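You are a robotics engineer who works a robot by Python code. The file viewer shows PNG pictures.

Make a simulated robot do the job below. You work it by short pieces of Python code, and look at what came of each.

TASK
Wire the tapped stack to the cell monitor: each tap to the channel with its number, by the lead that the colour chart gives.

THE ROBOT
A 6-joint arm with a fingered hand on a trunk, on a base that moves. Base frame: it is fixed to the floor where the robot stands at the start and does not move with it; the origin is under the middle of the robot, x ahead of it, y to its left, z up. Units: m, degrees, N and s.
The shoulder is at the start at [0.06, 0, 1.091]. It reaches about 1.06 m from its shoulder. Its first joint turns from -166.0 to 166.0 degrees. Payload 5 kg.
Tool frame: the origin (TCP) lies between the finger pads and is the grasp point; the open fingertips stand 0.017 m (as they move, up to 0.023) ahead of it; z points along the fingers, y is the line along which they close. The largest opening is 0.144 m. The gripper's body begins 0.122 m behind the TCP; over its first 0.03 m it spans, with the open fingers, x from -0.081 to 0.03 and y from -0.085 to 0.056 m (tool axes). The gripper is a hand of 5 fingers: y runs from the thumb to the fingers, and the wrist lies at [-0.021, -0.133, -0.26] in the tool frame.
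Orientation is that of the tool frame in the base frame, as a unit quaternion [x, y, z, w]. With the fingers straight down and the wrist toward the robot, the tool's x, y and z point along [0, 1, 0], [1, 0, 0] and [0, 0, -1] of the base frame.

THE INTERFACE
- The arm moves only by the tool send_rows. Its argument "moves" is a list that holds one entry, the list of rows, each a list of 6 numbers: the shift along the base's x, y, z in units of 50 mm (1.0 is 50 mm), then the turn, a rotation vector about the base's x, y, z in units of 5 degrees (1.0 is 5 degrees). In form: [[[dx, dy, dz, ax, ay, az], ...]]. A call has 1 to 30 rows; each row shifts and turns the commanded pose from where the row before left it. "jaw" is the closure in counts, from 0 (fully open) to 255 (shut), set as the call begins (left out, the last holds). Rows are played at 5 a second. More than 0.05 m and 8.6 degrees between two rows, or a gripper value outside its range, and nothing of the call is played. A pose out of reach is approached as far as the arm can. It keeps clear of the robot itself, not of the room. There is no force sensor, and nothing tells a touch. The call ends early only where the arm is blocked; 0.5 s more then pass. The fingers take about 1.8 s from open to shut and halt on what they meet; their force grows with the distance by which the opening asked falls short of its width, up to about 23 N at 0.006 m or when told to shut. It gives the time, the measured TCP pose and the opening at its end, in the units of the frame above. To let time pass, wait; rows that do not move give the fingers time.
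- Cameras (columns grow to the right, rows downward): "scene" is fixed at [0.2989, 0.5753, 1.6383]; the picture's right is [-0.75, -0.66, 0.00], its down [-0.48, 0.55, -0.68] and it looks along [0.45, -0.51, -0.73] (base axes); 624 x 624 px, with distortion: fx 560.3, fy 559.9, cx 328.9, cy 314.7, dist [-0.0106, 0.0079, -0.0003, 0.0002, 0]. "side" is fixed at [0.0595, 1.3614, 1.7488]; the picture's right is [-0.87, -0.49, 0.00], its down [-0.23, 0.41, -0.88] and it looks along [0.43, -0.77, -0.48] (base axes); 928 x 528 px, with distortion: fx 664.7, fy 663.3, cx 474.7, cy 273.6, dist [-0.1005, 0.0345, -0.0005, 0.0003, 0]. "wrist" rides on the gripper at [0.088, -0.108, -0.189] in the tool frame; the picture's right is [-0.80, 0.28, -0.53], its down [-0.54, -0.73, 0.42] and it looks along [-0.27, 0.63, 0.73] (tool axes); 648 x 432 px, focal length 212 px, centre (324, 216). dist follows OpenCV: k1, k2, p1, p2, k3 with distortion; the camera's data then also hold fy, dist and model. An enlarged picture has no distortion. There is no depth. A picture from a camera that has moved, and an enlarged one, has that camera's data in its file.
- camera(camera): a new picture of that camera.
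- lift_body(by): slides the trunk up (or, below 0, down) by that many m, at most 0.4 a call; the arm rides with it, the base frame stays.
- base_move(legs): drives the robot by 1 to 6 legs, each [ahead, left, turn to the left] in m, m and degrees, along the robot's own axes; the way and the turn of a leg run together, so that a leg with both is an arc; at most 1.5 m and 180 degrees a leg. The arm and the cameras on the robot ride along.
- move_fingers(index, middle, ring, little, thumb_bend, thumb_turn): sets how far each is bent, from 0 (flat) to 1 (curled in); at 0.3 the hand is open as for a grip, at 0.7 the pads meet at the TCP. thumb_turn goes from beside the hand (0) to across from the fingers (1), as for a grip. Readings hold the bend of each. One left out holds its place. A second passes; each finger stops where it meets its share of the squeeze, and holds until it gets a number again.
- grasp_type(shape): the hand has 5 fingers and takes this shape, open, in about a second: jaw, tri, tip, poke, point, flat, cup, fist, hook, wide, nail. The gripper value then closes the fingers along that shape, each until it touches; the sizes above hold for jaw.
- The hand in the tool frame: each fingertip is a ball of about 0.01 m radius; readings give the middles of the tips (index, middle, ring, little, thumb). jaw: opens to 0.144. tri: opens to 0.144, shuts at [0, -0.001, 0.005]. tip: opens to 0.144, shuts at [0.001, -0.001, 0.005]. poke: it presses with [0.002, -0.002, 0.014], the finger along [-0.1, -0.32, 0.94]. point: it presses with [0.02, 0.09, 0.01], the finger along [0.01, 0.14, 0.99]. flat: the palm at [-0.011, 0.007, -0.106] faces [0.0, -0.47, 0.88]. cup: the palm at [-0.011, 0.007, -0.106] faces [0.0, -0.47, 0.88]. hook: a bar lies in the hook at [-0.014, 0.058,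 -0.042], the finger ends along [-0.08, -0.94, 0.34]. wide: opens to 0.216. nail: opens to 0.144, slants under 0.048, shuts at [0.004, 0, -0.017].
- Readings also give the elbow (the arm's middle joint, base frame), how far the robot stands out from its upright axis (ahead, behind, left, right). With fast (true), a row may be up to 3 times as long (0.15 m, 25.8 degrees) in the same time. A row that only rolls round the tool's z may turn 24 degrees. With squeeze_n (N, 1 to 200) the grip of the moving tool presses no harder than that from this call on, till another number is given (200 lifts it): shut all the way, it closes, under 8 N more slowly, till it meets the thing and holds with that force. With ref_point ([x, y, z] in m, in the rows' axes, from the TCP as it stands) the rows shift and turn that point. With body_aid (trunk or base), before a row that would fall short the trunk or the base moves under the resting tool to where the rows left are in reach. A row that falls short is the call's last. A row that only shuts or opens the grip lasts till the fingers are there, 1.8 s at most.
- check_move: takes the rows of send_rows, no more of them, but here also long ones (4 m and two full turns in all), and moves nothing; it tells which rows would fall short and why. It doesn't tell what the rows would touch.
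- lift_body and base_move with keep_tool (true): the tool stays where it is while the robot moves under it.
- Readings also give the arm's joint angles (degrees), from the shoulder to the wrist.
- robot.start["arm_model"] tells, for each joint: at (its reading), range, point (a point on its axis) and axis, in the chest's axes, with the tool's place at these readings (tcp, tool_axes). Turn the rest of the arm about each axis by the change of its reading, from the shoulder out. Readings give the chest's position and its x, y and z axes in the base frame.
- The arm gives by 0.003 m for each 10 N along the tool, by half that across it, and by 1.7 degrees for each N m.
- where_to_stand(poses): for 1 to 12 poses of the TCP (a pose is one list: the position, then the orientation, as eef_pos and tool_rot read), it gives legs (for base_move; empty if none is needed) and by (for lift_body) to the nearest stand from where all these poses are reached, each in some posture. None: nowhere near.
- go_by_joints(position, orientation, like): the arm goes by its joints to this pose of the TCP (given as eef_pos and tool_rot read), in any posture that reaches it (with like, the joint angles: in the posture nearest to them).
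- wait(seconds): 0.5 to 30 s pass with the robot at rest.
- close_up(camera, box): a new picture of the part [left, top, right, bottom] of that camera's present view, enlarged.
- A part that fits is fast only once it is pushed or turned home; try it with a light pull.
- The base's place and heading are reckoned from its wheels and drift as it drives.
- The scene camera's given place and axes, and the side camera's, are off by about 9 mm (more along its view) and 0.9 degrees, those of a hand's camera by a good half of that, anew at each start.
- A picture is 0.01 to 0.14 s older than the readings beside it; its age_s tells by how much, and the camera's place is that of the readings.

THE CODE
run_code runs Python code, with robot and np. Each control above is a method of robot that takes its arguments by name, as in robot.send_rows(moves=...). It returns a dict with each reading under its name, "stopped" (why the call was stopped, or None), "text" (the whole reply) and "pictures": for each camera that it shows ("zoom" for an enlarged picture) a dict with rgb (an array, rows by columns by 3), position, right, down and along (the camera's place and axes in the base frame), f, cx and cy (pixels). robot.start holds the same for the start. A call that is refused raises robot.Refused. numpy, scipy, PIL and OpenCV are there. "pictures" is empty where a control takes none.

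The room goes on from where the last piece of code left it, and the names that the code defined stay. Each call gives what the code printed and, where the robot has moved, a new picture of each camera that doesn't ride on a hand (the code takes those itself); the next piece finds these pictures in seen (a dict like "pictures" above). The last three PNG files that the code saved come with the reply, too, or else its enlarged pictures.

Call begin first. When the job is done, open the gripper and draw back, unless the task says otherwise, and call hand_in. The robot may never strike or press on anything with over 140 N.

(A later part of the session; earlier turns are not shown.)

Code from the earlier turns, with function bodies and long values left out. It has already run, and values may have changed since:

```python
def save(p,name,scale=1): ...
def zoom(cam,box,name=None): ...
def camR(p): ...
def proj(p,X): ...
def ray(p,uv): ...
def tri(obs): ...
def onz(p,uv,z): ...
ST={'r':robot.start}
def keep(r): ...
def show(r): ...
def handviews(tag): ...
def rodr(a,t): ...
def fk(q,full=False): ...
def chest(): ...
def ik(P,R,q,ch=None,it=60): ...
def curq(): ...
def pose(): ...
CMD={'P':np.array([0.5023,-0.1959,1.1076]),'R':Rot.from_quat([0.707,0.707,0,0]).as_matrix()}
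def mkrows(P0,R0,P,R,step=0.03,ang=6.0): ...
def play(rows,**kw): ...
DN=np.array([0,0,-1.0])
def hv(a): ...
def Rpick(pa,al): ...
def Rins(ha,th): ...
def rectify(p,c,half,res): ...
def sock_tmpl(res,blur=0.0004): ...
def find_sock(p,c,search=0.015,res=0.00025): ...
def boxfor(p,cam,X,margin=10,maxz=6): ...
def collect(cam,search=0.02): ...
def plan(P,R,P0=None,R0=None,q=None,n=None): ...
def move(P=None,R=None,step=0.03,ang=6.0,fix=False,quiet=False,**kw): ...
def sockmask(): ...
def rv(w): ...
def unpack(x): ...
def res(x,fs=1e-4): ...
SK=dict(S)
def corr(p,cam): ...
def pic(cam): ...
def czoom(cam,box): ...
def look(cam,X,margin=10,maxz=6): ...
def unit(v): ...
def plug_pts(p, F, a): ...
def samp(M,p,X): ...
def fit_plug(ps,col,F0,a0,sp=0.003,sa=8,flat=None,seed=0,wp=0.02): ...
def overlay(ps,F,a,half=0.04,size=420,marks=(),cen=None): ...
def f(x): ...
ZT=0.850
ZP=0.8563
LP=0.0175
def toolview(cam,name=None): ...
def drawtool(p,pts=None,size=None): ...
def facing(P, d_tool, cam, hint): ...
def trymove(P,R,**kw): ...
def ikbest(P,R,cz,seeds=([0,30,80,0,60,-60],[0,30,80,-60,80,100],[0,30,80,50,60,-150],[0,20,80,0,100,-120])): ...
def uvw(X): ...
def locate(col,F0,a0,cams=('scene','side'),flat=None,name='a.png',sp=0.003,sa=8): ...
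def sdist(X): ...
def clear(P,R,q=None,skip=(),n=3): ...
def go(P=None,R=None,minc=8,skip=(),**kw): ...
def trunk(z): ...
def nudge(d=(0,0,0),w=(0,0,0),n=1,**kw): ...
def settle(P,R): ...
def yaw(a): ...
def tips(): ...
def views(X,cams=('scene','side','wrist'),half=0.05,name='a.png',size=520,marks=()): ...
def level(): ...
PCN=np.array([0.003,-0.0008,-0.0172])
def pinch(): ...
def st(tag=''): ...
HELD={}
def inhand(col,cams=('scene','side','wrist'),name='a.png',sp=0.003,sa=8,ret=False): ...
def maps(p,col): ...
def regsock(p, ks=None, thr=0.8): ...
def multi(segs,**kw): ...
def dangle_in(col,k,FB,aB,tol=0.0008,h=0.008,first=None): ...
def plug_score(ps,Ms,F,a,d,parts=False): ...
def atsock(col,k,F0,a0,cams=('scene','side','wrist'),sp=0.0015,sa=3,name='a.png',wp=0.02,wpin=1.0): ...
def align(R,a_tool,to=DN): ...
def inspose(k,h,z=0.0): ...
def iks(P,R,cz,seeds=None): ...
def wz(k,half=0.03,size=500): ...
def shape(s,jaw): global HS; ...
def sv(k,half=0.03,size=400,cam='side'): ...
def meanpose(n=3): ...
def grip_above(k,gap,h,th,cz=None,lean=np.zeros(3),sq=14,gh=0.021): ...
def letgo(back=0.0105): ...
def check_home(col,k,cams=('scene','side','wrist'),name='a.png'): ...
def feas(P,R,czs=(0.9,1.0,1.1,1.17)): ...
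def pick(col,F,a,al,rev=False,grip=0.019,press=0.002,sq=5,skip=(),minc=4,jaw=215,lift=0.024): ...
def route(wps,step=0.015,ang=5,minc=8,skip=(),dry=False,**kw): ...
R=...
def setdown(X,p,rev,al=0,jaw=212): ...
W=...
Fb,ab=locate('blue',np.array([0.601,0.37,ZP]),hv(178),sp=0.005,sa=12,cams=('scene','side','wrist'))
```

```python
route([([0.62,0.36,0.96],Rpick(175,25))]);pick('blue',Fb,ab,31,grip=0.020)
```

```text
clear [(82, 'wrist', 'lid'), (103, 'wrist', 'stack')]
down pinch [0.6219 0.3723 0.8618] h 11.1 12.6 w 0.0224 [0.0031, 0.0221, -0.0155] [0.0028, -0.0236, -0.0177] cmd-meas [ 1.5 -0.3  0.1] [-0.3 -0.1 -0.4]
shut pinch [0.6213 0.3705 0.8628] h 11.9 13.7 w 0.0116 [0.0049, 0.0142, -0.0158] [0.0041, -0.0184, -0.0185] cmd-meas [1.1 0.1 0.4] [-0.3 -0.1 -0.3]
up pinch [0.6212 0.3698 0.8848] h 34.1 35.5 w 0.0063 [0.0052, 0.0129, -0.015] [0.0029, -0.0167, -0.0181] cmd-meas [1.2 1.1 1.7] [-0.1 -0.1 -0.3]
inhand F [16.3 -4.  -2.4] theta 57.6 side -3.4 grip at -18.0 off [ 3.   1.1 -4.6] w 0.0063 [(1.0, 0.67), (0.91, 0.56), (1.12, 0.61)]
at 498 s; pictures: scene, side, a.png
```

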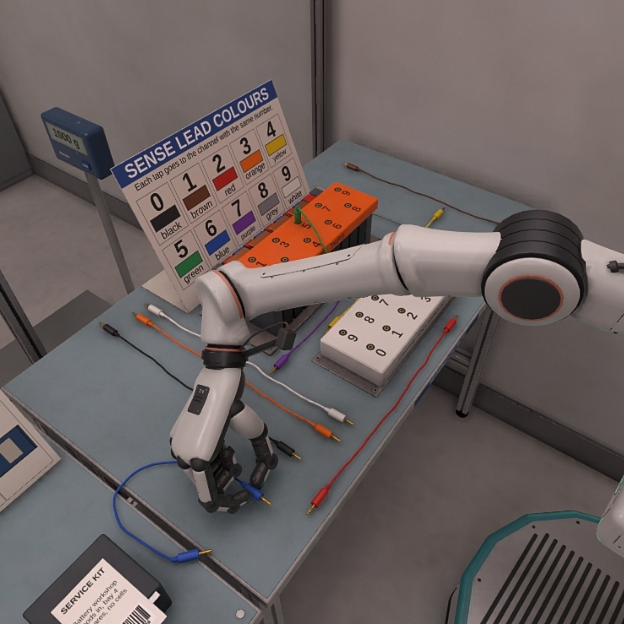

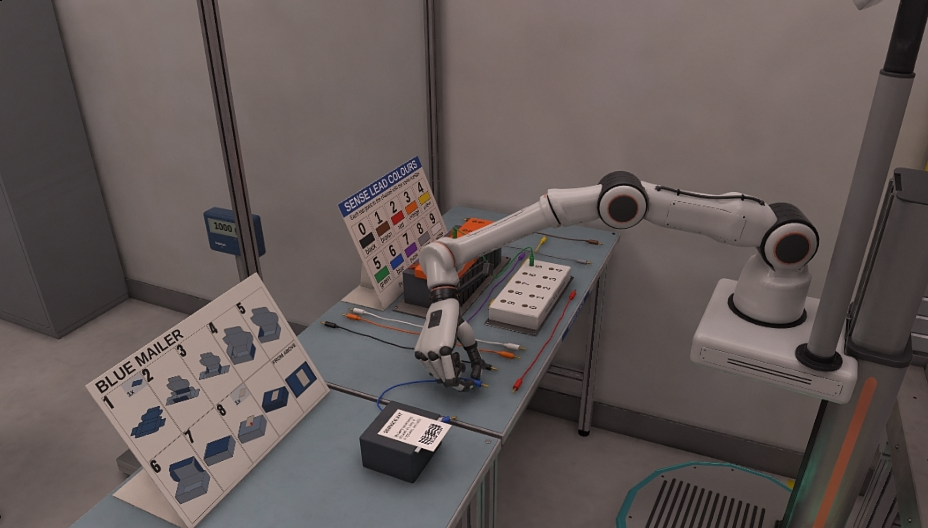

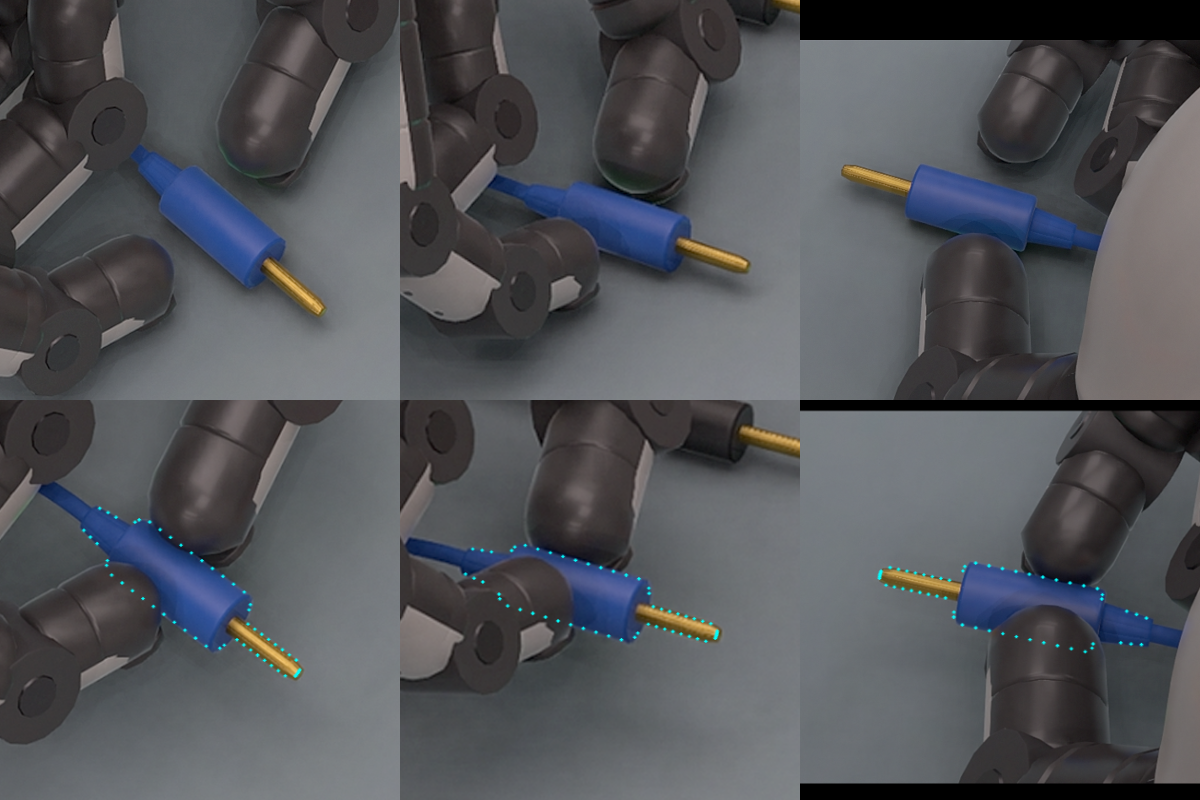

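```python
def hang_over(col,k,Rh,h0=0.03,off0=None):
    off=Rh@OFFT if off0 is None else off0
    P=SK[k]-off;route([(P+[0,0,0.06],Rh)],step=0.01);nudge([0,0,h0-0.06],n=6);keep(robot.wait(seconds=6))
    F,a=atsock(col,k,SK[k]+[0,0,h0+LP],DN,sp=0.007,sa=3,wp=0.005);F,a=atsock(col,k,F,a,sp=0.002,sa=2);return F,a
def dangle_in(col,k,F,a,h=0.009,n=3,tries=3):
    cs=[F+LP*a-CMD['P']];ims=[]
    for t in range(tries):
        for it in range(n if t==0 else 1):
            c=np.mean(cs[1:] if len(cs)>1 else cs,0);e=SK[k]+[0,0,h]-c-CMD['P']
            if t==0 and it==0: multi([([e[0],e[1],0.008],8),([0,0,e[2]-0.008],8)])
            else: multi([([0,0,0.012],3),([e[0],e[1],0.002],4),([0,0,e[2]-0.014],6)])
            keep(robot.wait(seconds=3));F,a=atsock(col,k,SK[k]+[0,0,h+LP],a,sp=0.002,sa=2);cs.append(F+LP*a-CMD['P'])
        ims=[ST['im']];c=np.mean(cs[1:],0);e=SK[k]+[0,0,h]-c-CMD['P']
        multi([([e[0],e[1],0],1),([0,0,-h-0.011],14)]);keep(robot.wait(seconds=0.8))
        F,a=atsock(col,k,SK[k]+[0,0,LP-0.002],DN,sp=0.002,sa=5,wpin=0.3);ims.append(ST['im']);save(np.vstack(ims),'a.png')
        d=F+LP*a-SK[k]
        if d[2]<-0.002 and np.linalg.norm(d[:2])<0.002: print('IN',c);return F,a
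        print('missed');nudge([0,0,0.03],n=8);keep(robot.wait(seconds=3));a=DN
    raise RuntimeError('not in')
OFFT=Rins(-35,55).T@np.array([0.025,-0.012,-0.377])
r=route([([0.66,0.40,1.0],Rpick(175,10)),([0.68,0.42,1.2],Rins(-5,35)),([0.70,0.36,1.40],Rins(-10,55)),([0.76,0.05,1.42],Rins(-30,55))]);print(r['joint angles'],r['gripper_width'])
FB,aB=hang_over('blue','T6',Rins(-35,55));inhand('blue',name='b.png');
```

```text
[-10.4, -3.4, 0.0, 90.3, -5.9, 35.6, -79.9] 0.0046
T6 tip-socket [ 11.86 -11.23  28.63] tilt [ 1.  -0.7] [(0.73, 0.62), (0.04, 0.05), (0.35, 0.23)] [[('T6', 0.98)]]
T6 tip-socket [ 8.8  -6.95 23.71] tilt [ 0.5 -0.5] [(0.31, 0.68), (0.57, 0.73), (0.52, 0.46)] [[('T6', 0.98), ('T7', 0.87)]]
inhand F [18.1 -3.8 -6.8] theta 80.6 side -4.8 grip at -15.2 off [ 1.2  0.4 -7.1] w 0.0041 [(0.81, 0.33), (0.71, 0.32), (1.06, 0.45)]
at 527 s; pictures: scene, side, a.png, b.png
```

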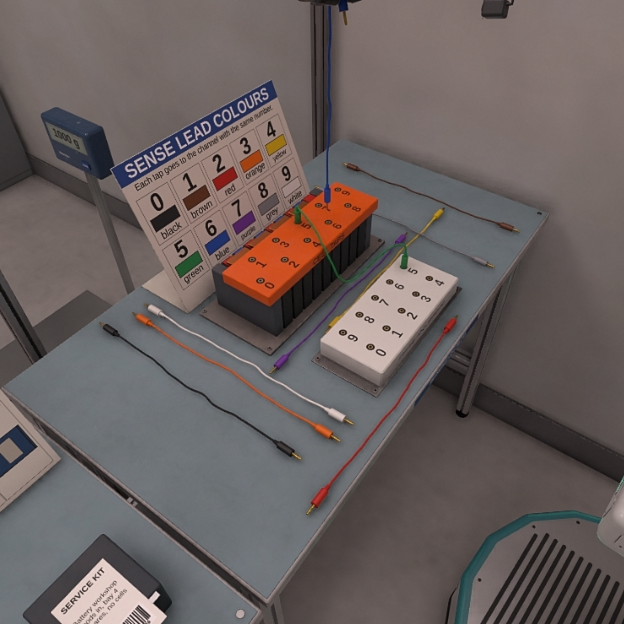

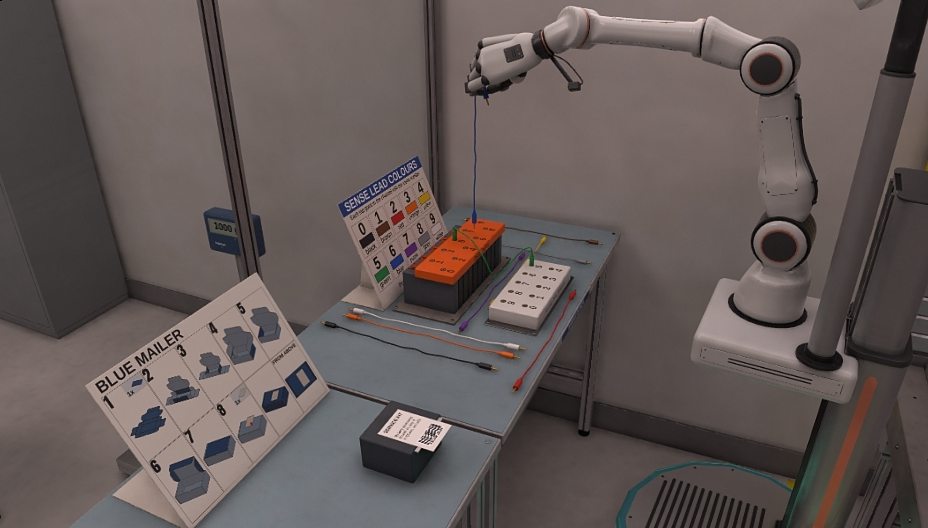

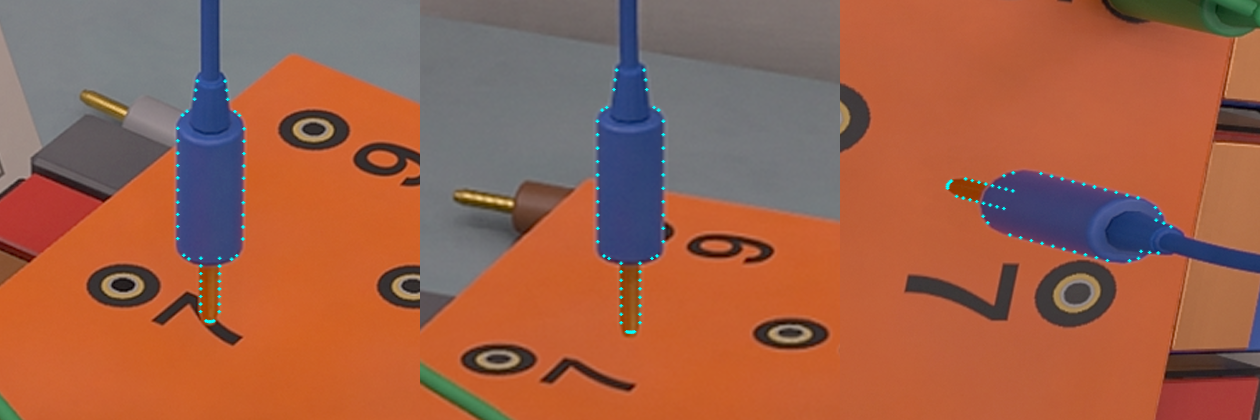

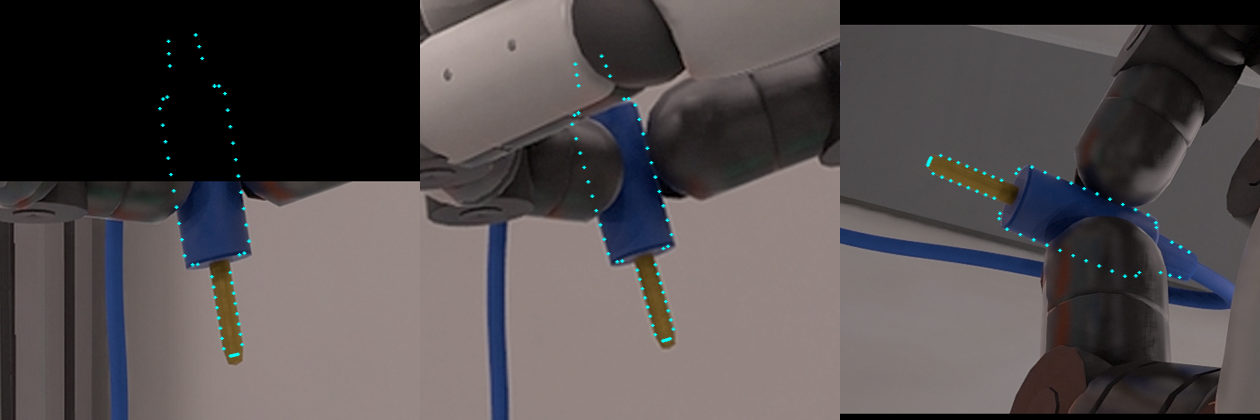

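```python
nudge(n=1,jaw=255,squeeze_n=11)
FB,aB=dangle_in('blue','T6',FB,aB);print(ST['r']['gripper_width'])
```

```text
T6 tip-socket [-4.11  0.85  8.4 ] tilt [ 0.1 -0.3] [(0.45, 0.54), (0.76, 0.52), (0.15, 0.47)] [[('T6', 0.8), ('T7', 0.99)]]
T6 tip-socket [-1.34  2.63  9.3 ] tilt [-0.2  0.1] [(0.69, 0.56), (0.76, 0.48), (0.38, 0.44)] [[('T6', 0.95), ('T7', 0.99)]]
T6 tip-socket [1.4  1.81 8.55] tilt [-0.1  0.1] [(0.7, 0.53), (0.73, 0.45), (0.23, 0.43)] [[('T6', 0.96), ('T7', 0.98)]]
T6 tip-socket [ 2.89 -0.31  2.71] tilt [11.2 11.7] [(0.4, 0.23), (0.11, 0.54), (0.12, 0.05)] [[('T6', 0.9), ('T7', 0.82)]]
missed
T6 tip-socket [-0.09 -0.83 10.47] tilt [-0.3  0. ] [(0.72, 0.52), (0.77, 0.51), (0.24, 0.43)] [[('T6', 0.96), ('T7', 0.99)]]
T6 tip-socket [ 0.26  0.06 -4.  ] tilt [-3.7 -1.3] [(0.25, 0.48), (0.6, 0.42), (0.23, 0.45)] [[('T6', 0.8), ('T7', 0.98)]]
IN [ 0.0295 -0.0164 -0.3835]
0.0035
at 566 s; pictures: scene, side, a.png
```

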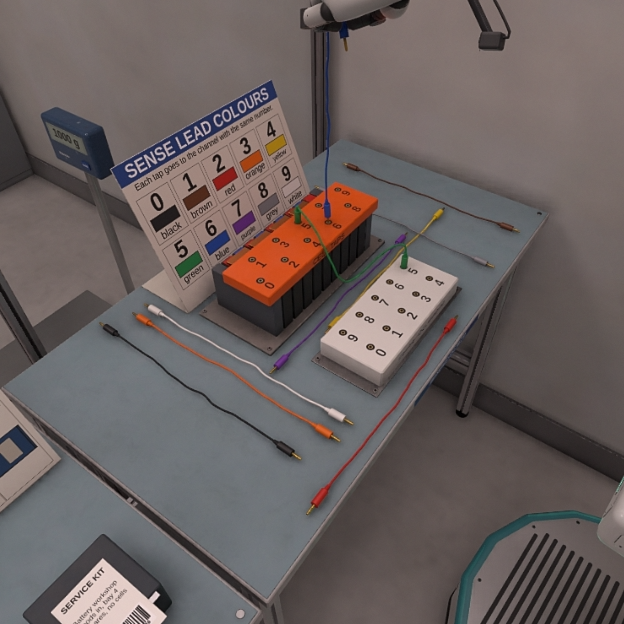

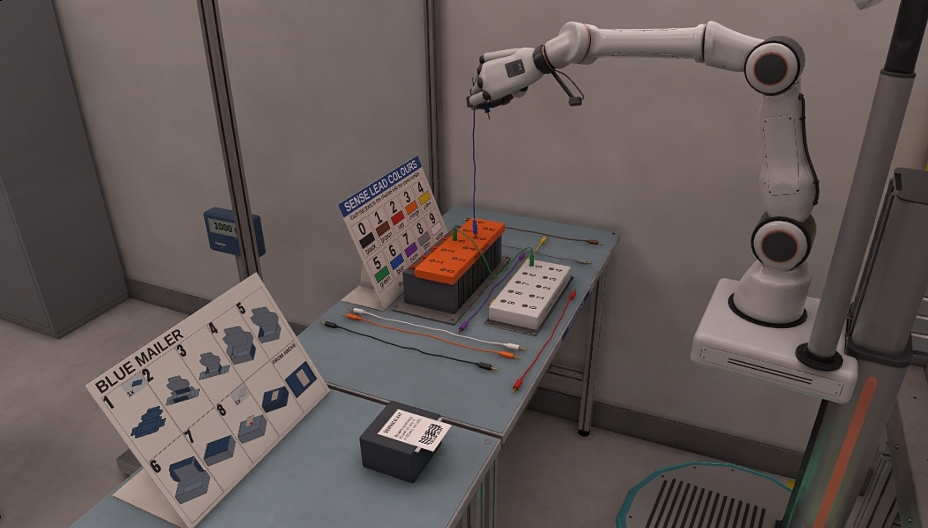

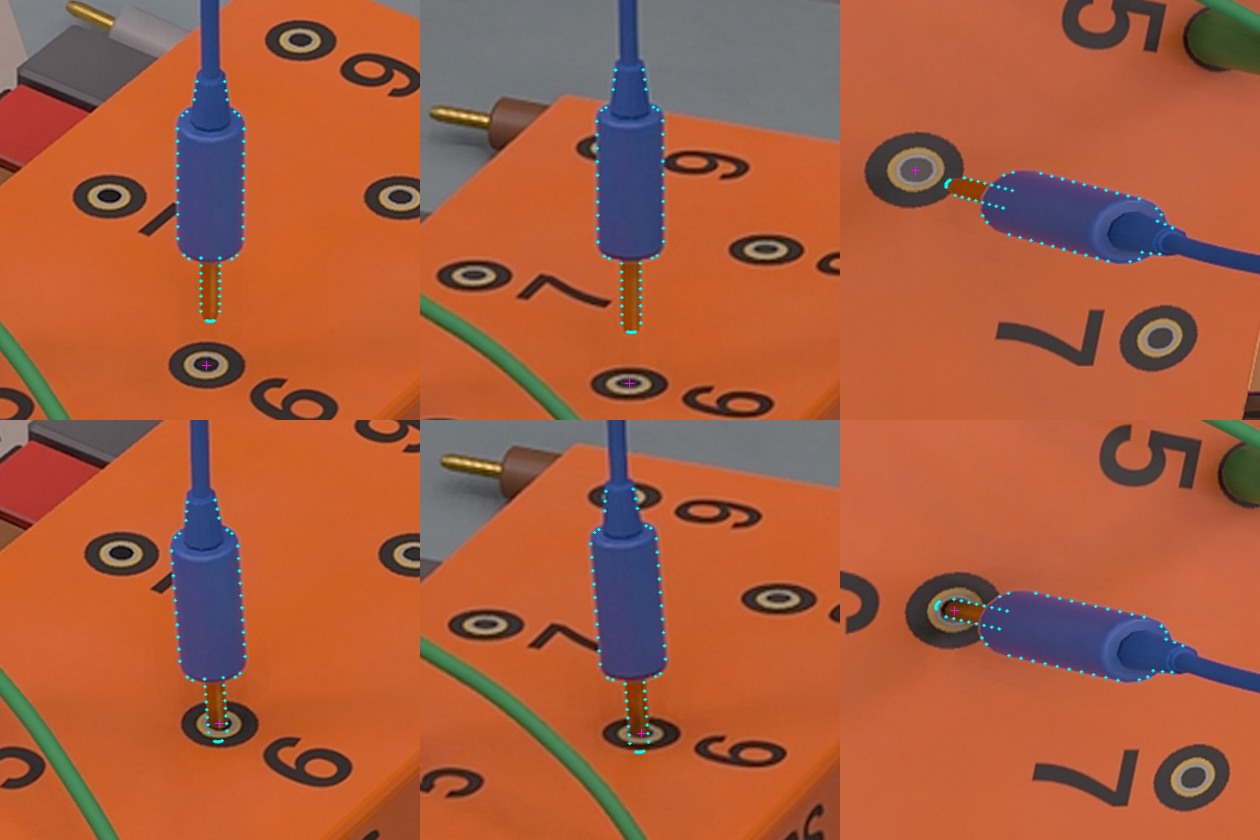

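```python
route([([0.78,-0.09,1.25],Rins(-35,50))],step=0.012);trunk(0.92)
route([([0.73,-0.09,1.12],Rins(-35,50)),([0.72,-0.09,1.0],Rins(-35,50))],step=0.012);trunk(0.66);keep(robot.wait(seconds=1));print(ST['r']['joint angles'])
inhand('blue',cams=('side','wrist'));inhand('blue',cams=('side','wrist'),sp=0.0015,sa=4)
views([0.80,-0.1,0.96],half=0.12,name='b.png',size=600);
```

```text
[7.0, -3.4, 0.0, 74.3, 1.0, 60.9, -98.7]
inhand F [21.1 -3.8 -3.2] theta 80.5 side -5.6 grip at -18.4 off [  1.7  -0.5 -10.3] w 0.002 [(0.87, 0.19), (1.01, 0.59)]
inhand F [21.1 -3.8 -3.2] theta 80.4 side -5.5 grip at -18.4 off [  1.7  -0.4 -10.2] w 0.002 [(0.83, 0.2), (1.01, 0.57)]
at 585 s; pictures: scene, side, a.png, b.png
```

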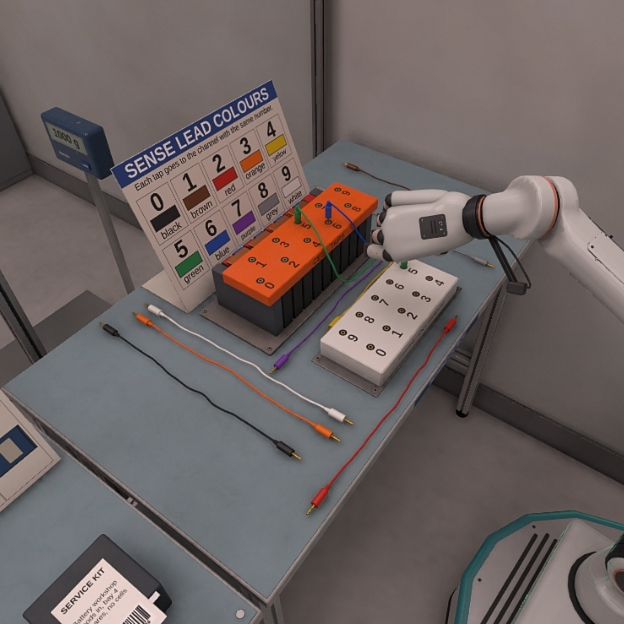

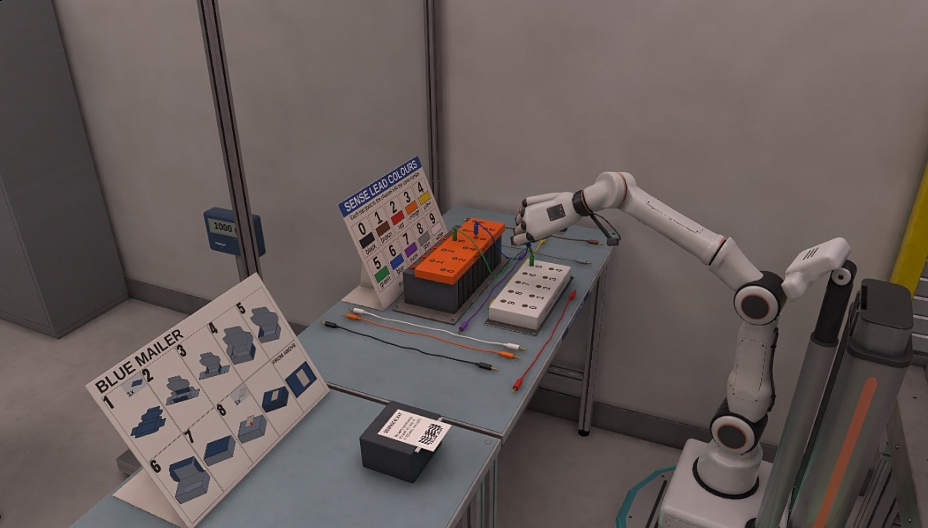

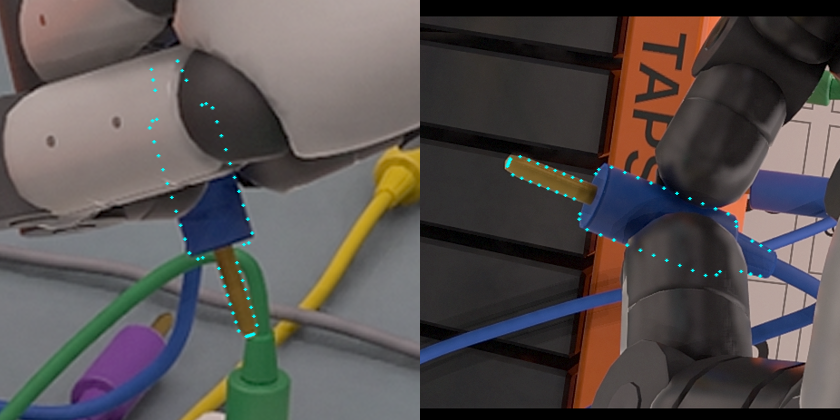

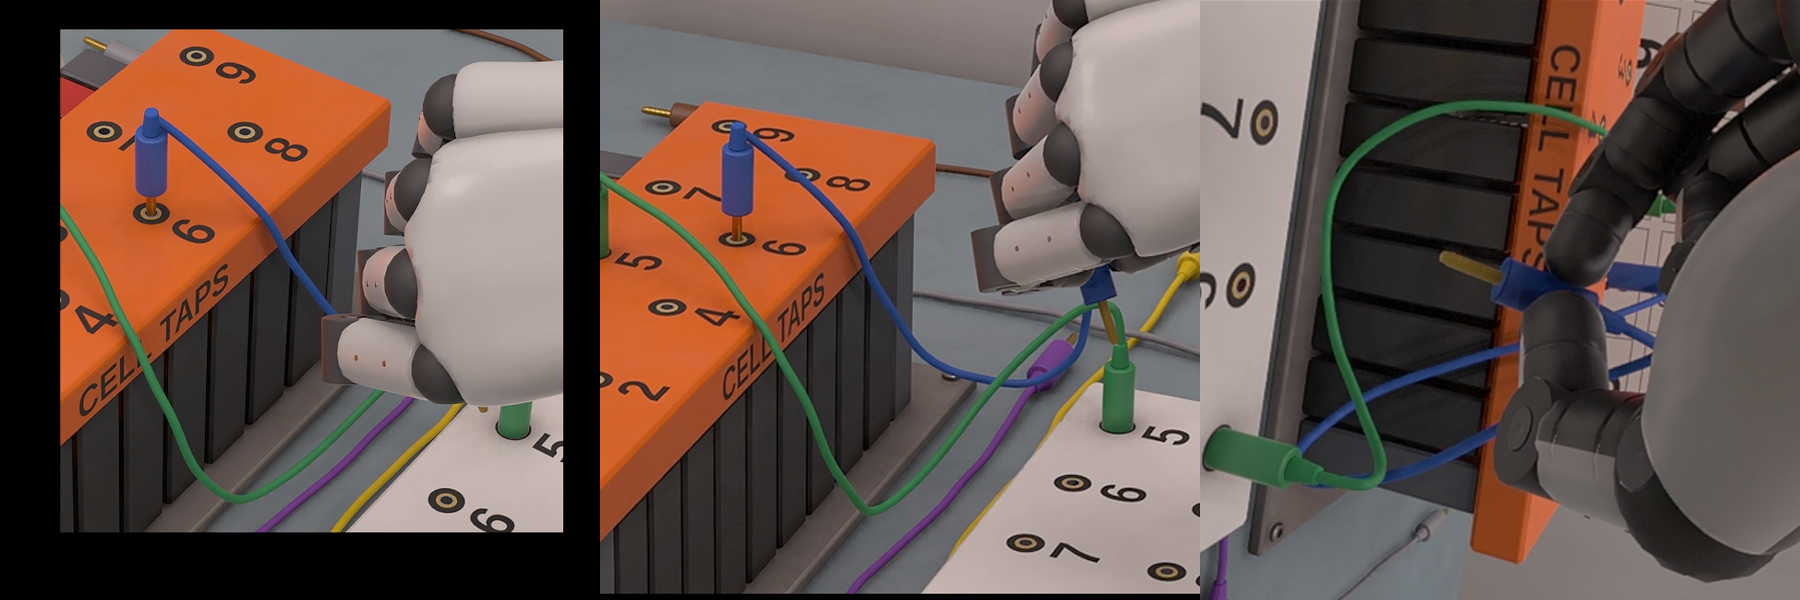

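```python
def tiltpose(k,h,thh,z):
    # hand at thh (plug leaning back by theta-thh), pin tip z above the socket
    P,R=inspose(k,h,z);th=np.degrees(np.arctan2(HELD['a'][0],HELD['a'][2]));y=np.cross(hv(h),DN)
    R2=rv(y*np.radians(th-thh))@R
    return SK[k]+[0,0,z]-R2@(HELD['F']+LP*HELD['a']),R2
for h in (-30,-35,-40):
    P,R=inspose('M6',h,-0.008);print(h,clear(P,R,n=5),[q.round().astype(int).tolist() for q in iks(P,R,0.61)])
    P,R=tiltpose('M6',h,58,0);print('  ',np.degrees(np.arccos(-R[2,2])),clear(P,R,n=3),[q.round().astype(int).tolist() for q in iks(P,R,0.61)])
```

```text
-30 [(7, 'thenar', 'monitor'), (11, 'tMCP', 'monitor'), (12, 'tIP', 'monitor'), (17, 'ttip', 'monitor'), (19, 'itip', 'monitor')] [[9, -17, 110, 80, 19, -171], [9, -17, 110, -90, -19, 19]]
   58.04820495581864 [(12, 'tIP', 'M5'), (20, 'ttip', 'M5'), (22, 'tIP', 'monitor')] [[12, -7, 88, 24, 44, -115], [12, -7, 88, -133, -44, 89]]
-35 [(7, 'thenar', 'monitor'), (11, 'tMCP', 'monitor'), (12, 'tIP', 'monitor'), (17, 'ttip', 'monitor'), (19, 'itip', 'monitor')] [[5, -17, 110, 78, 9, -162], [5, -17, 110, -97, -9, 22]]
   58.048204955818655 [(16, 'tIP', 'M5'), (21, 'ttip', 'M5'), (22, 'tIP', 'monitor')] [[9, -8, 88, 14, 40, -102], [9, -8, 88, -145, -40, 99]]
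-40 [(7, 'thenar', 'monitor'), (11, 'tMCP', 'monitor'), (12, 'tIP', 'monitor'), (17, 'ttip', 'monitor'), (19, 'itip', 'monitor')] [[1, -17, 110, -53, 2, -28], [1, -17, 110, -57, 2, -24]]
   58.048204955818655 [(20, 'tIP', 'M5'), (22, 'tIP', 'monitor'), (23, 'ttip', 'M5')] [[6, -8, 89, 2, 37, -87], [6, -8, 89, -159, -37, 112]]
at 585 s; pictures: none, as the robot has not moved
```

```python
nudge(n=1,jaw=255,squeeze_n=8)
trunk(0.605)
P,R=tiltpose('M6',-33,58,0.03);route([(P,R)],step=0.01,ang=3)
P,R=tiltpose('M6',-33,58,0.004);route([(P,R)],step=0.006,minc=5);keep(robot.wait(seconds=0.5));st()
def held_at(k,col,cams=('side','wrist'),sp=0.0015,sa=2):
    P,R=pose();F,a=atsock(col,k,P+R@HELD['F'],R@HELD['a'],cams=cams,sp=sp,sa=sa)
    ST['im2']=overlay(ST['ps'],F,a,half=0.016,size=420,marks=[SK[k]],cen=SK[k]+[0,0,0.004]);save(np.hstack([ST['im'],ST['im2']]),'a.png');print('kin',((P+R@(HELD['F']+LP*HELD['a'])-SK[k])*1e3).round(2));return F,a
FA,aA=held_at('M6','blue')
```

```text
pinch [ 0.723  -0.1054  0.9345] h 84.4 84.6 w 0.0029 [0.0057, 0.0112, -0.0156] [0.0037, -0.0161, -0.0174] cmd-meas [ 3.5 -0.5  2.1] [ 0.2  0.1 -0. ]
M6 tip-socket [-1.08  1.    3.77] tilt [-15.8  12.9] [(0.88, 0.06), (1.12, 0.37)] [[('M3', 0.96), ('M6', 0.94)]]
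kin [-3.41  0.34  1.8 ]
at 590 s; pictures: scene, side, a.png
```

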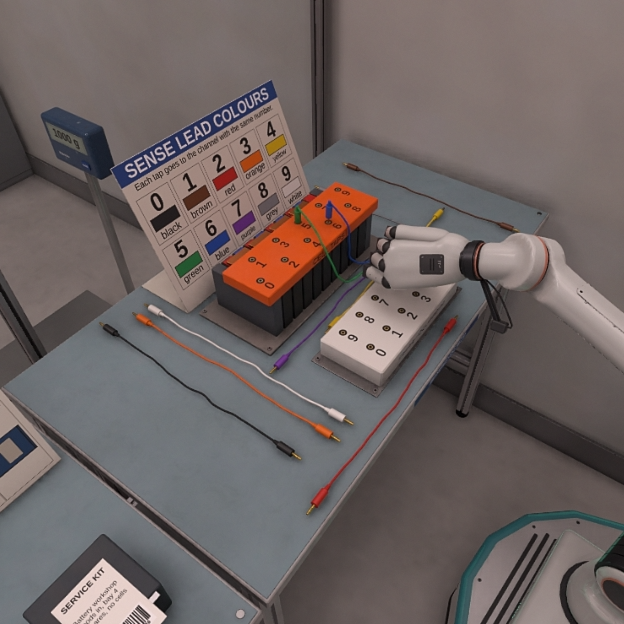

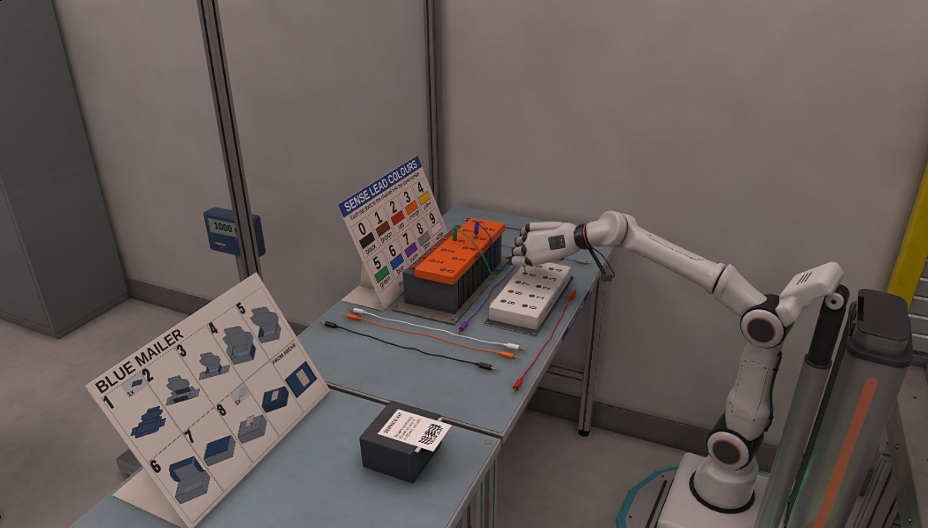

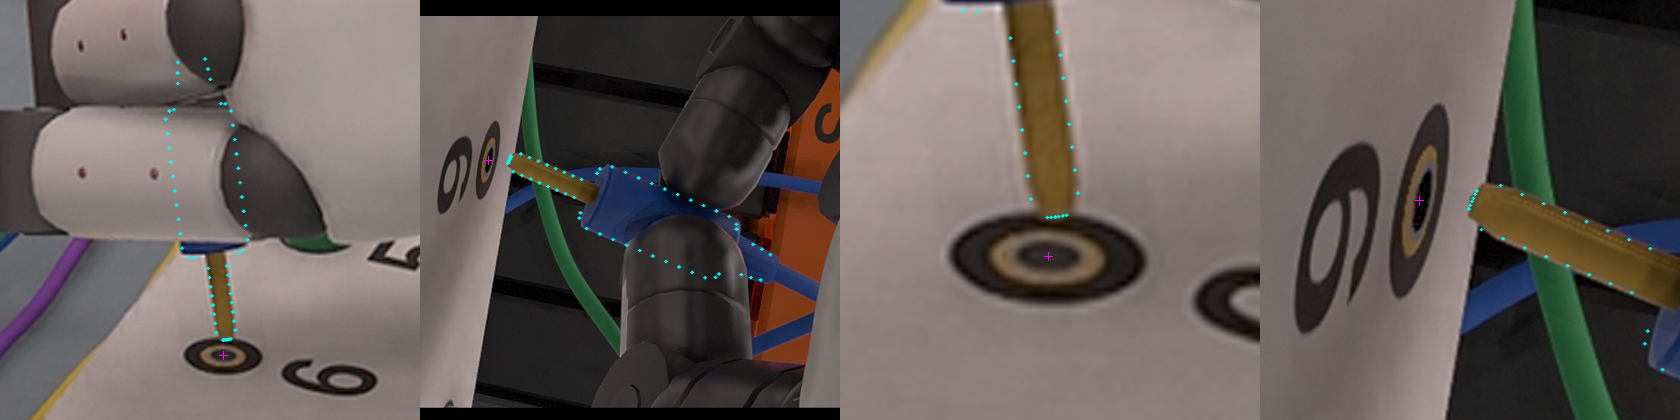

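```python
def turn_about_tip(deg,h,dz=0,n=6):
    y=np.cross(hv(h),DN);tv=HELD['F']+LP*HELD['a'];T=CMD['P']+CMD['R']@tv;R0=CMD['R'];W=[]
    for t in np.linspace(0,1,n+1)[1:]:
        R=rv(-y*np.radians(deg*t))@R0;W.append((T+[0,0,dz*t]-R@tv,R))
    return route(W,minc=2,ang=3)
e=SK['M6']+[0,0,-0.0013]-(FA+LP*aA);multi([([e[0],e[1],-0.001],2),([0,0,e[2]+0.001],4)]);st();ims=[np.vstack([wz('M6',size=400),sv('M6')])]
turn_about_tip(8,-33,-0.001,4);st();ims.append(np.vstack([wz('M6',size=400),sv('M6')]))
r=turn_about_tip(8,-33,-0.001,4);st();print(r['joint angles']);ims.append(np.vstack([wz('M6',size=400),sv('M6')]))
save(np.hstack(ims),'a.png')
```

```text
pinch [ 0.7269 -0.1072  0.9301] h 80.0 80.2 w 0.0029 [0.0057, 0.0112, -0.0156] [0.0037, -0.0161, -0.0174] cmd-meas [0.6 0.3 1.5] [ 0.2  0.1 -0. ]
 pinch [ 0.7214 -0.1053  0.928 ] h 78.0 78.1 w 0.0029 [0.0057, 0.0112, -0.0156] [0.0037, -0.0161, -0.0174] cmd-meas [1.8 1.3 2.8] [ 0.1 -0.1  0.1]
 pinch [ 0.718  -0.101   0.9287] h 78.7 78.6 w 0.0029 [0.0057, 0.0112, -0.0156] [0.0037, -0.0161, -0.0174] cmd-meas [ 0.8 -0.2  0.6] [ 0.2  0.1 -0.1]
[7.6, -15.1, 0.0, 103.6, 44.2, 19.0, -130.7]
at 594 s; pictures: scene, side, a.png
```

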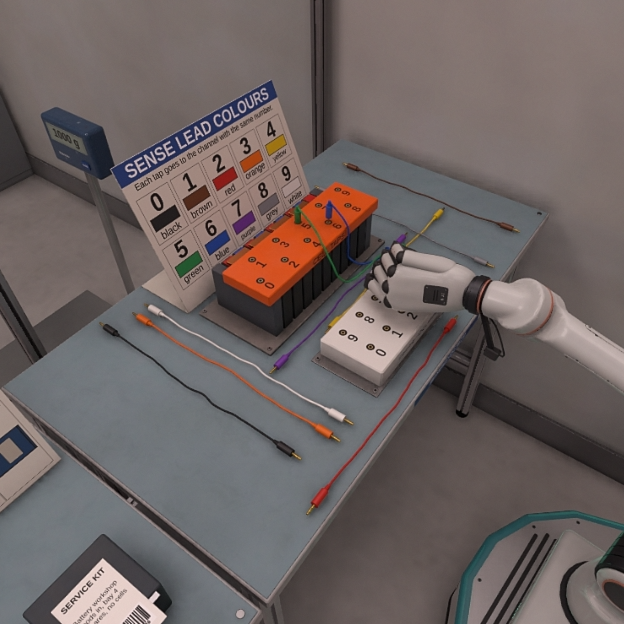

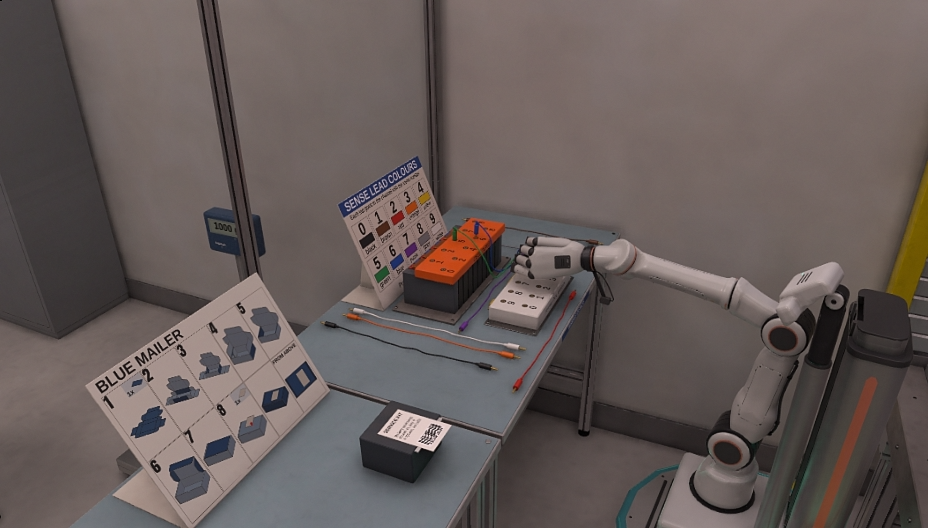

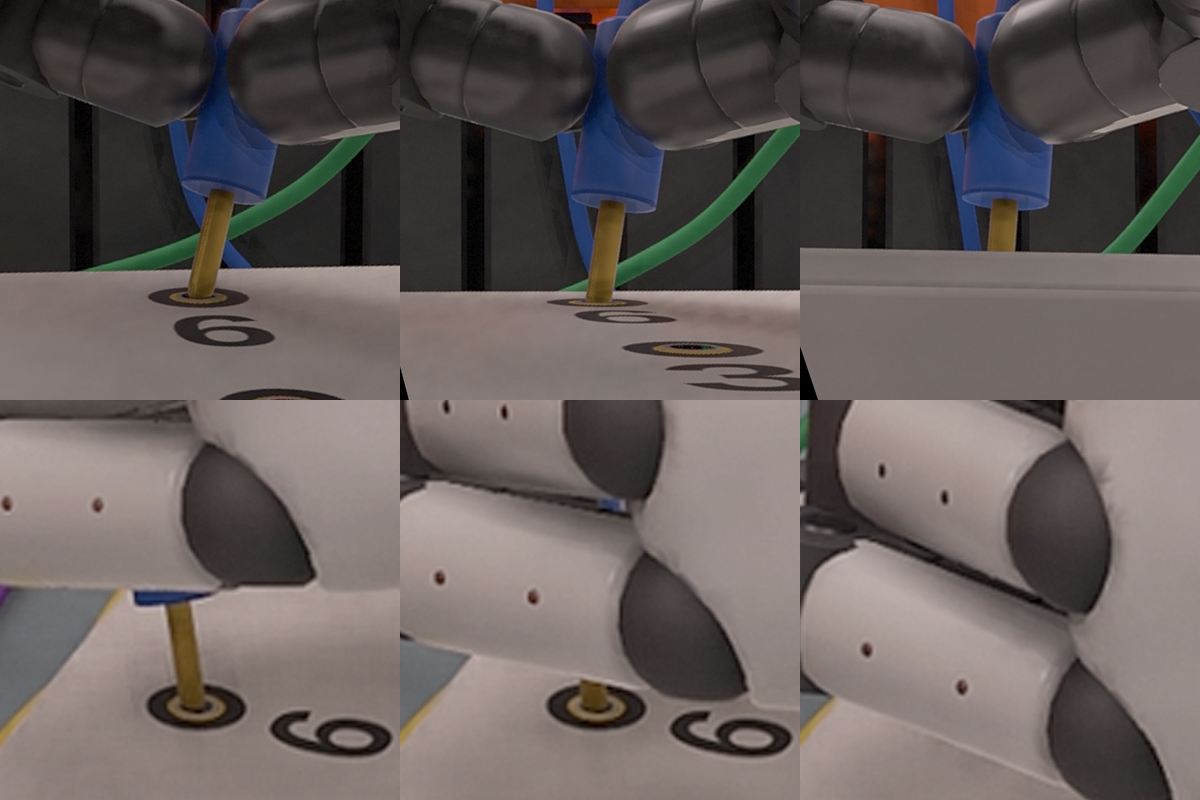

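```python
print(clear(CMD['P']-[0,0,0.008],CMD['R'],curq(),n=4))
nudge(-0.002*hv(-33)+[0,0,-0.003],n=3);st();nudge(-0.0005*hv(-33)+[0,0,-0.005],n=4);st()
def release_flat(h):
    nudge([0,0,0.0015]);nudge(n=2,jaw=222);nudge(-0.022*hv(h)+[0,0,0.012],n=4);nudge(-0.005*hv(h)+[0,0,0.05],n=4)
    P=CMD['P'].copy();P[2]=1.05;P[0]=max(P[0],0.69);route([(P,Rins(h-5,40))],step=0.02);trunk(0.9)
release_flat(-33)
route([([0.70,-0.06,1.14],Rins(-50,20))],step=0.03);keep(robot.wait(seconds=0.5))
FA,aA=atsock('blue','M6',SK['M6']+[0,0,0.007],DN,sp=0.003,sa=3,wpin=0);print('gap',(FA-SK['M6'])*1e3)
```

```text
[(10, 'tIP', 'monitor'), (13, 'thenar', 'monitor'), (14, 'tMCP', 'monitor'), (15, 'ttip', 'monitor')]
 pinch [ 0.7159 -0.0995  0.9262] h 76.3 76.2 w 0.0035 [0.0057, 0.0112, -0.0156] [0.0037, -0.0161, -0.0174] cmd-meas [ 1.2 -0.7 -0. ] [ 0.3  0.1 -0.2]
 pinch [ 0.7162 -0.1004  0.9231] h 73.2 73.1 w 0.0027 [0.0057, 0.0112, -0.0156] [0.0034, -0.015, -0.0162] cmd-meas [ 1.2  0.6 -1.8] [ 0.1 -0.  -0.2]
PLAN BAD [ 0.7097 -0.0926  1.05  ] [([6, -13, 88, 10, 38, -101], True), ([6, -8, 77, 3, 51, -98], True), ([7, -2, 64, -3, 66, -97], True), ([8, 7, 46, -9, 83, -97], True), ([8, 22, 19, -18, 107, -101], False)]
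Traceback (most recent call last):
  File "code75", line 7, in <module>
    release_flat(-33)
    ~~~~~~~~~~~~^^^^^
  File "code75", line 6, in release_flat
    P=CMD['P'].copy();P[2]=1.05;P[0]=max(P[0],0.69);route([(P,Rins(h-5,40))],step=0.02);trunk(0.9)
                                                    ~~~~~^^^^^^^^^^^^^^^^^^^^^^^^^^^^^^
  File "code64", line 7, in route
    if not all(x[3] for x in o) or max(x[4] for x in o)>30 or min(x[2][1] for x in o)<-24.5: print('PLAN BAD',P,[(x[2].round().astype(int).tolist(),x[3]) for x in o]);raise RuntimeError('plan')
                                                                                                                                                                       ^^^^^^^^^^^^^^^^^^^^^^^^^^
RuntimeError: plan
at 601 s; pictures: scene, side
```

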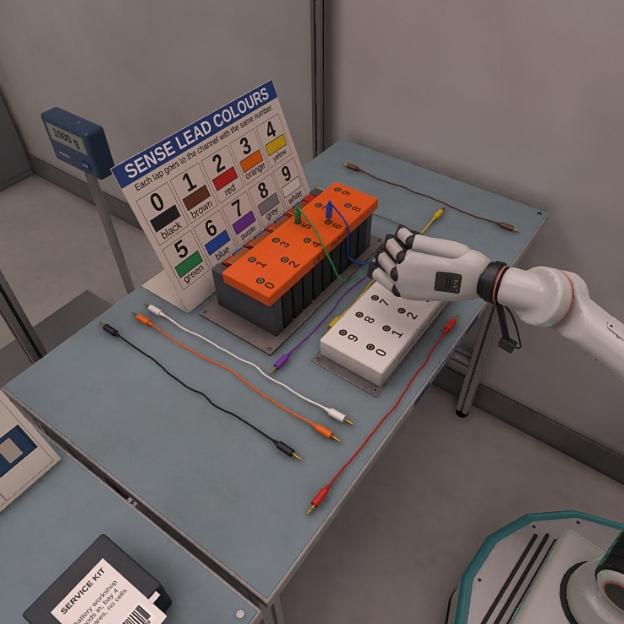

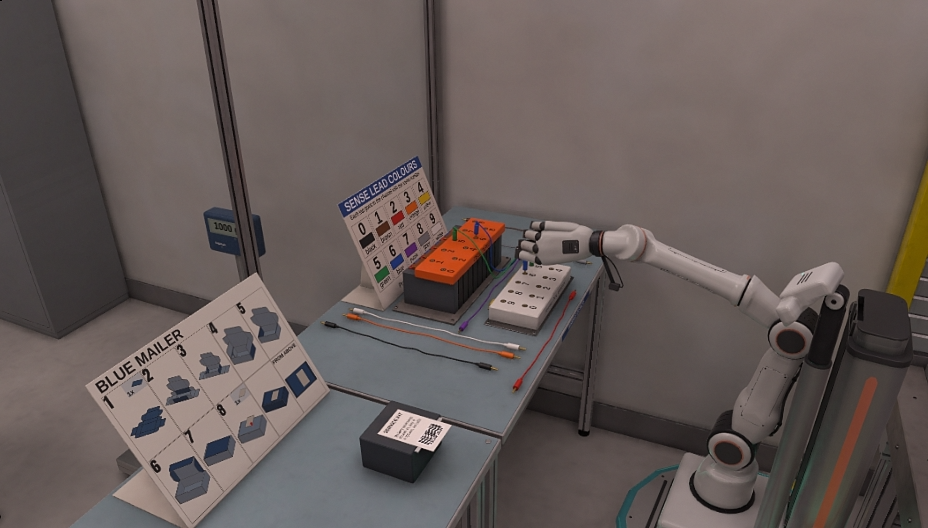

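```python
def rise(h):
    P=CMD['P'].copy();P[2]=1.01;route([(P,Rins(h-3,50))],step=0.02);trunk(0.78)
    P[2]=1.08;P[0]=max(P[0],0.69);route([(P,Rins(-45,25))],step=0.02);trunk(0.95)
def release_flat(h):
    nudge([0,0,0.0015]);nudge(n=2,jaw=222);nudge(-0.022*hv(h)+[0,0,0.012],n=4);nudge(-0.005*hv(h)+[0,0,0.05],n=4);rise(h)
rise(-33);route([([0.70,-0.06,1.14],Rins(-50,20))],step=0.03);keep(robot.wait(seconds=0.5))
FA,aA=atsock('blue','M6',SK['M6']+[0,0,0.007],DN,sp=0.003,sa=3,wpin=0,name='b.png');gap=(FA-SK['M6'])[2];print('gap',(FA-SK['M6'])*1e3)
shape('tip',208)
def push_home(k,col,gap,h,th=12,lean=np.zeros(3),extra=0.0105,sq=20):
    v=grip_above(k,gap,h,th,lean=lean,sq=14);z0=pinch()[2];ims=[sv(k)];c0=CMD['P'][2]
    if gap>0.007: nudge(np.r_[-lean[:2],-(gap-0.006)],n=5);st()
    nudge(n=1,jaw=255,squeeze_n=sq);ims.append(sv(k))
    rest=gap+extra-(c0-CMD['P'][2]);nudge([0,0,-(rest-0.004)],n=7);st();ims.append(sv(k));nudge([0,0,-0.004],n=3);st();ims.append(sv(k))
    print('pinch went down %.1f of %.1f'%((z0-pinch()[2])*1e3,gap*1e3))
    save(np.vstack([np.hstack([v,sv(k,cam='scene')]),np.hstack(ims)]),'a.png')
push_home('M6','blue',gap,-50)
```

```text
M6 tip-socket [ 0.34 -0.38 -6.04] tilt [-1.2  1.9] [(0.38, 1.0), (0.36, 0.89), (0.08, 0.73)] [[('M2', 0.82), ('M3', 0.97), ('M7', 0.98)]]
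gap [ 0.7166 -0.9738 11.4499]
open pinch [ 0.7234 -0.1016  0.9269] h 75.3 78.4 w 0.0254 [-0.0001, 0.023, 0.0061] [0.0, -0.0246, 0.003] cmd-meas [0.4 0.1 0.6] [ 0.1 -0.  -0.2]
closed pinch [ 0.721  -0.1024  0.9266] h 75.6 77.5 w 0.0084 [0.0022, 0.011, 0.0052] [-0.0001, -0.0172, 0.0038] cmd-meas [0.4 0.3 0.7] [ 0.1 -0.  -0.2]
 pinch [ 0.7219 -0.1017  0.9242] h 73.6 74.7 w 0.0083 [0.0022, 0.0119, 0.0043] [-0.0006, -0.0159, 0.0038] cmd-meas [ 0.4  0.2 -1.9] [ 0.1  0.1 -0.2]
 pinch [ 0.7195 -0.1001  0.913 ] h 61.5 64.5 w 0.0076 [0.0016, 0.0124, 0.0063] [0.0006, -0.0153, 0.0033] cmd-meas [ 3.2 -1.  -4. ] [-0.1  0.3 -0.2]
 pinch [ 0.7195 -0.1     0.9125] h 61.0 63.9 w 0.0077 [0.0016, 0.0124, 0.0063] [0.0006, -0.0153, 0.0033] cmd-meas [ 3.2 -1.1 -7.5] [-0.   0.5 -0.2]
pinch went down 14.1 of 11.4
at 628 s; pictures: scene, side, b.png, a.png
```

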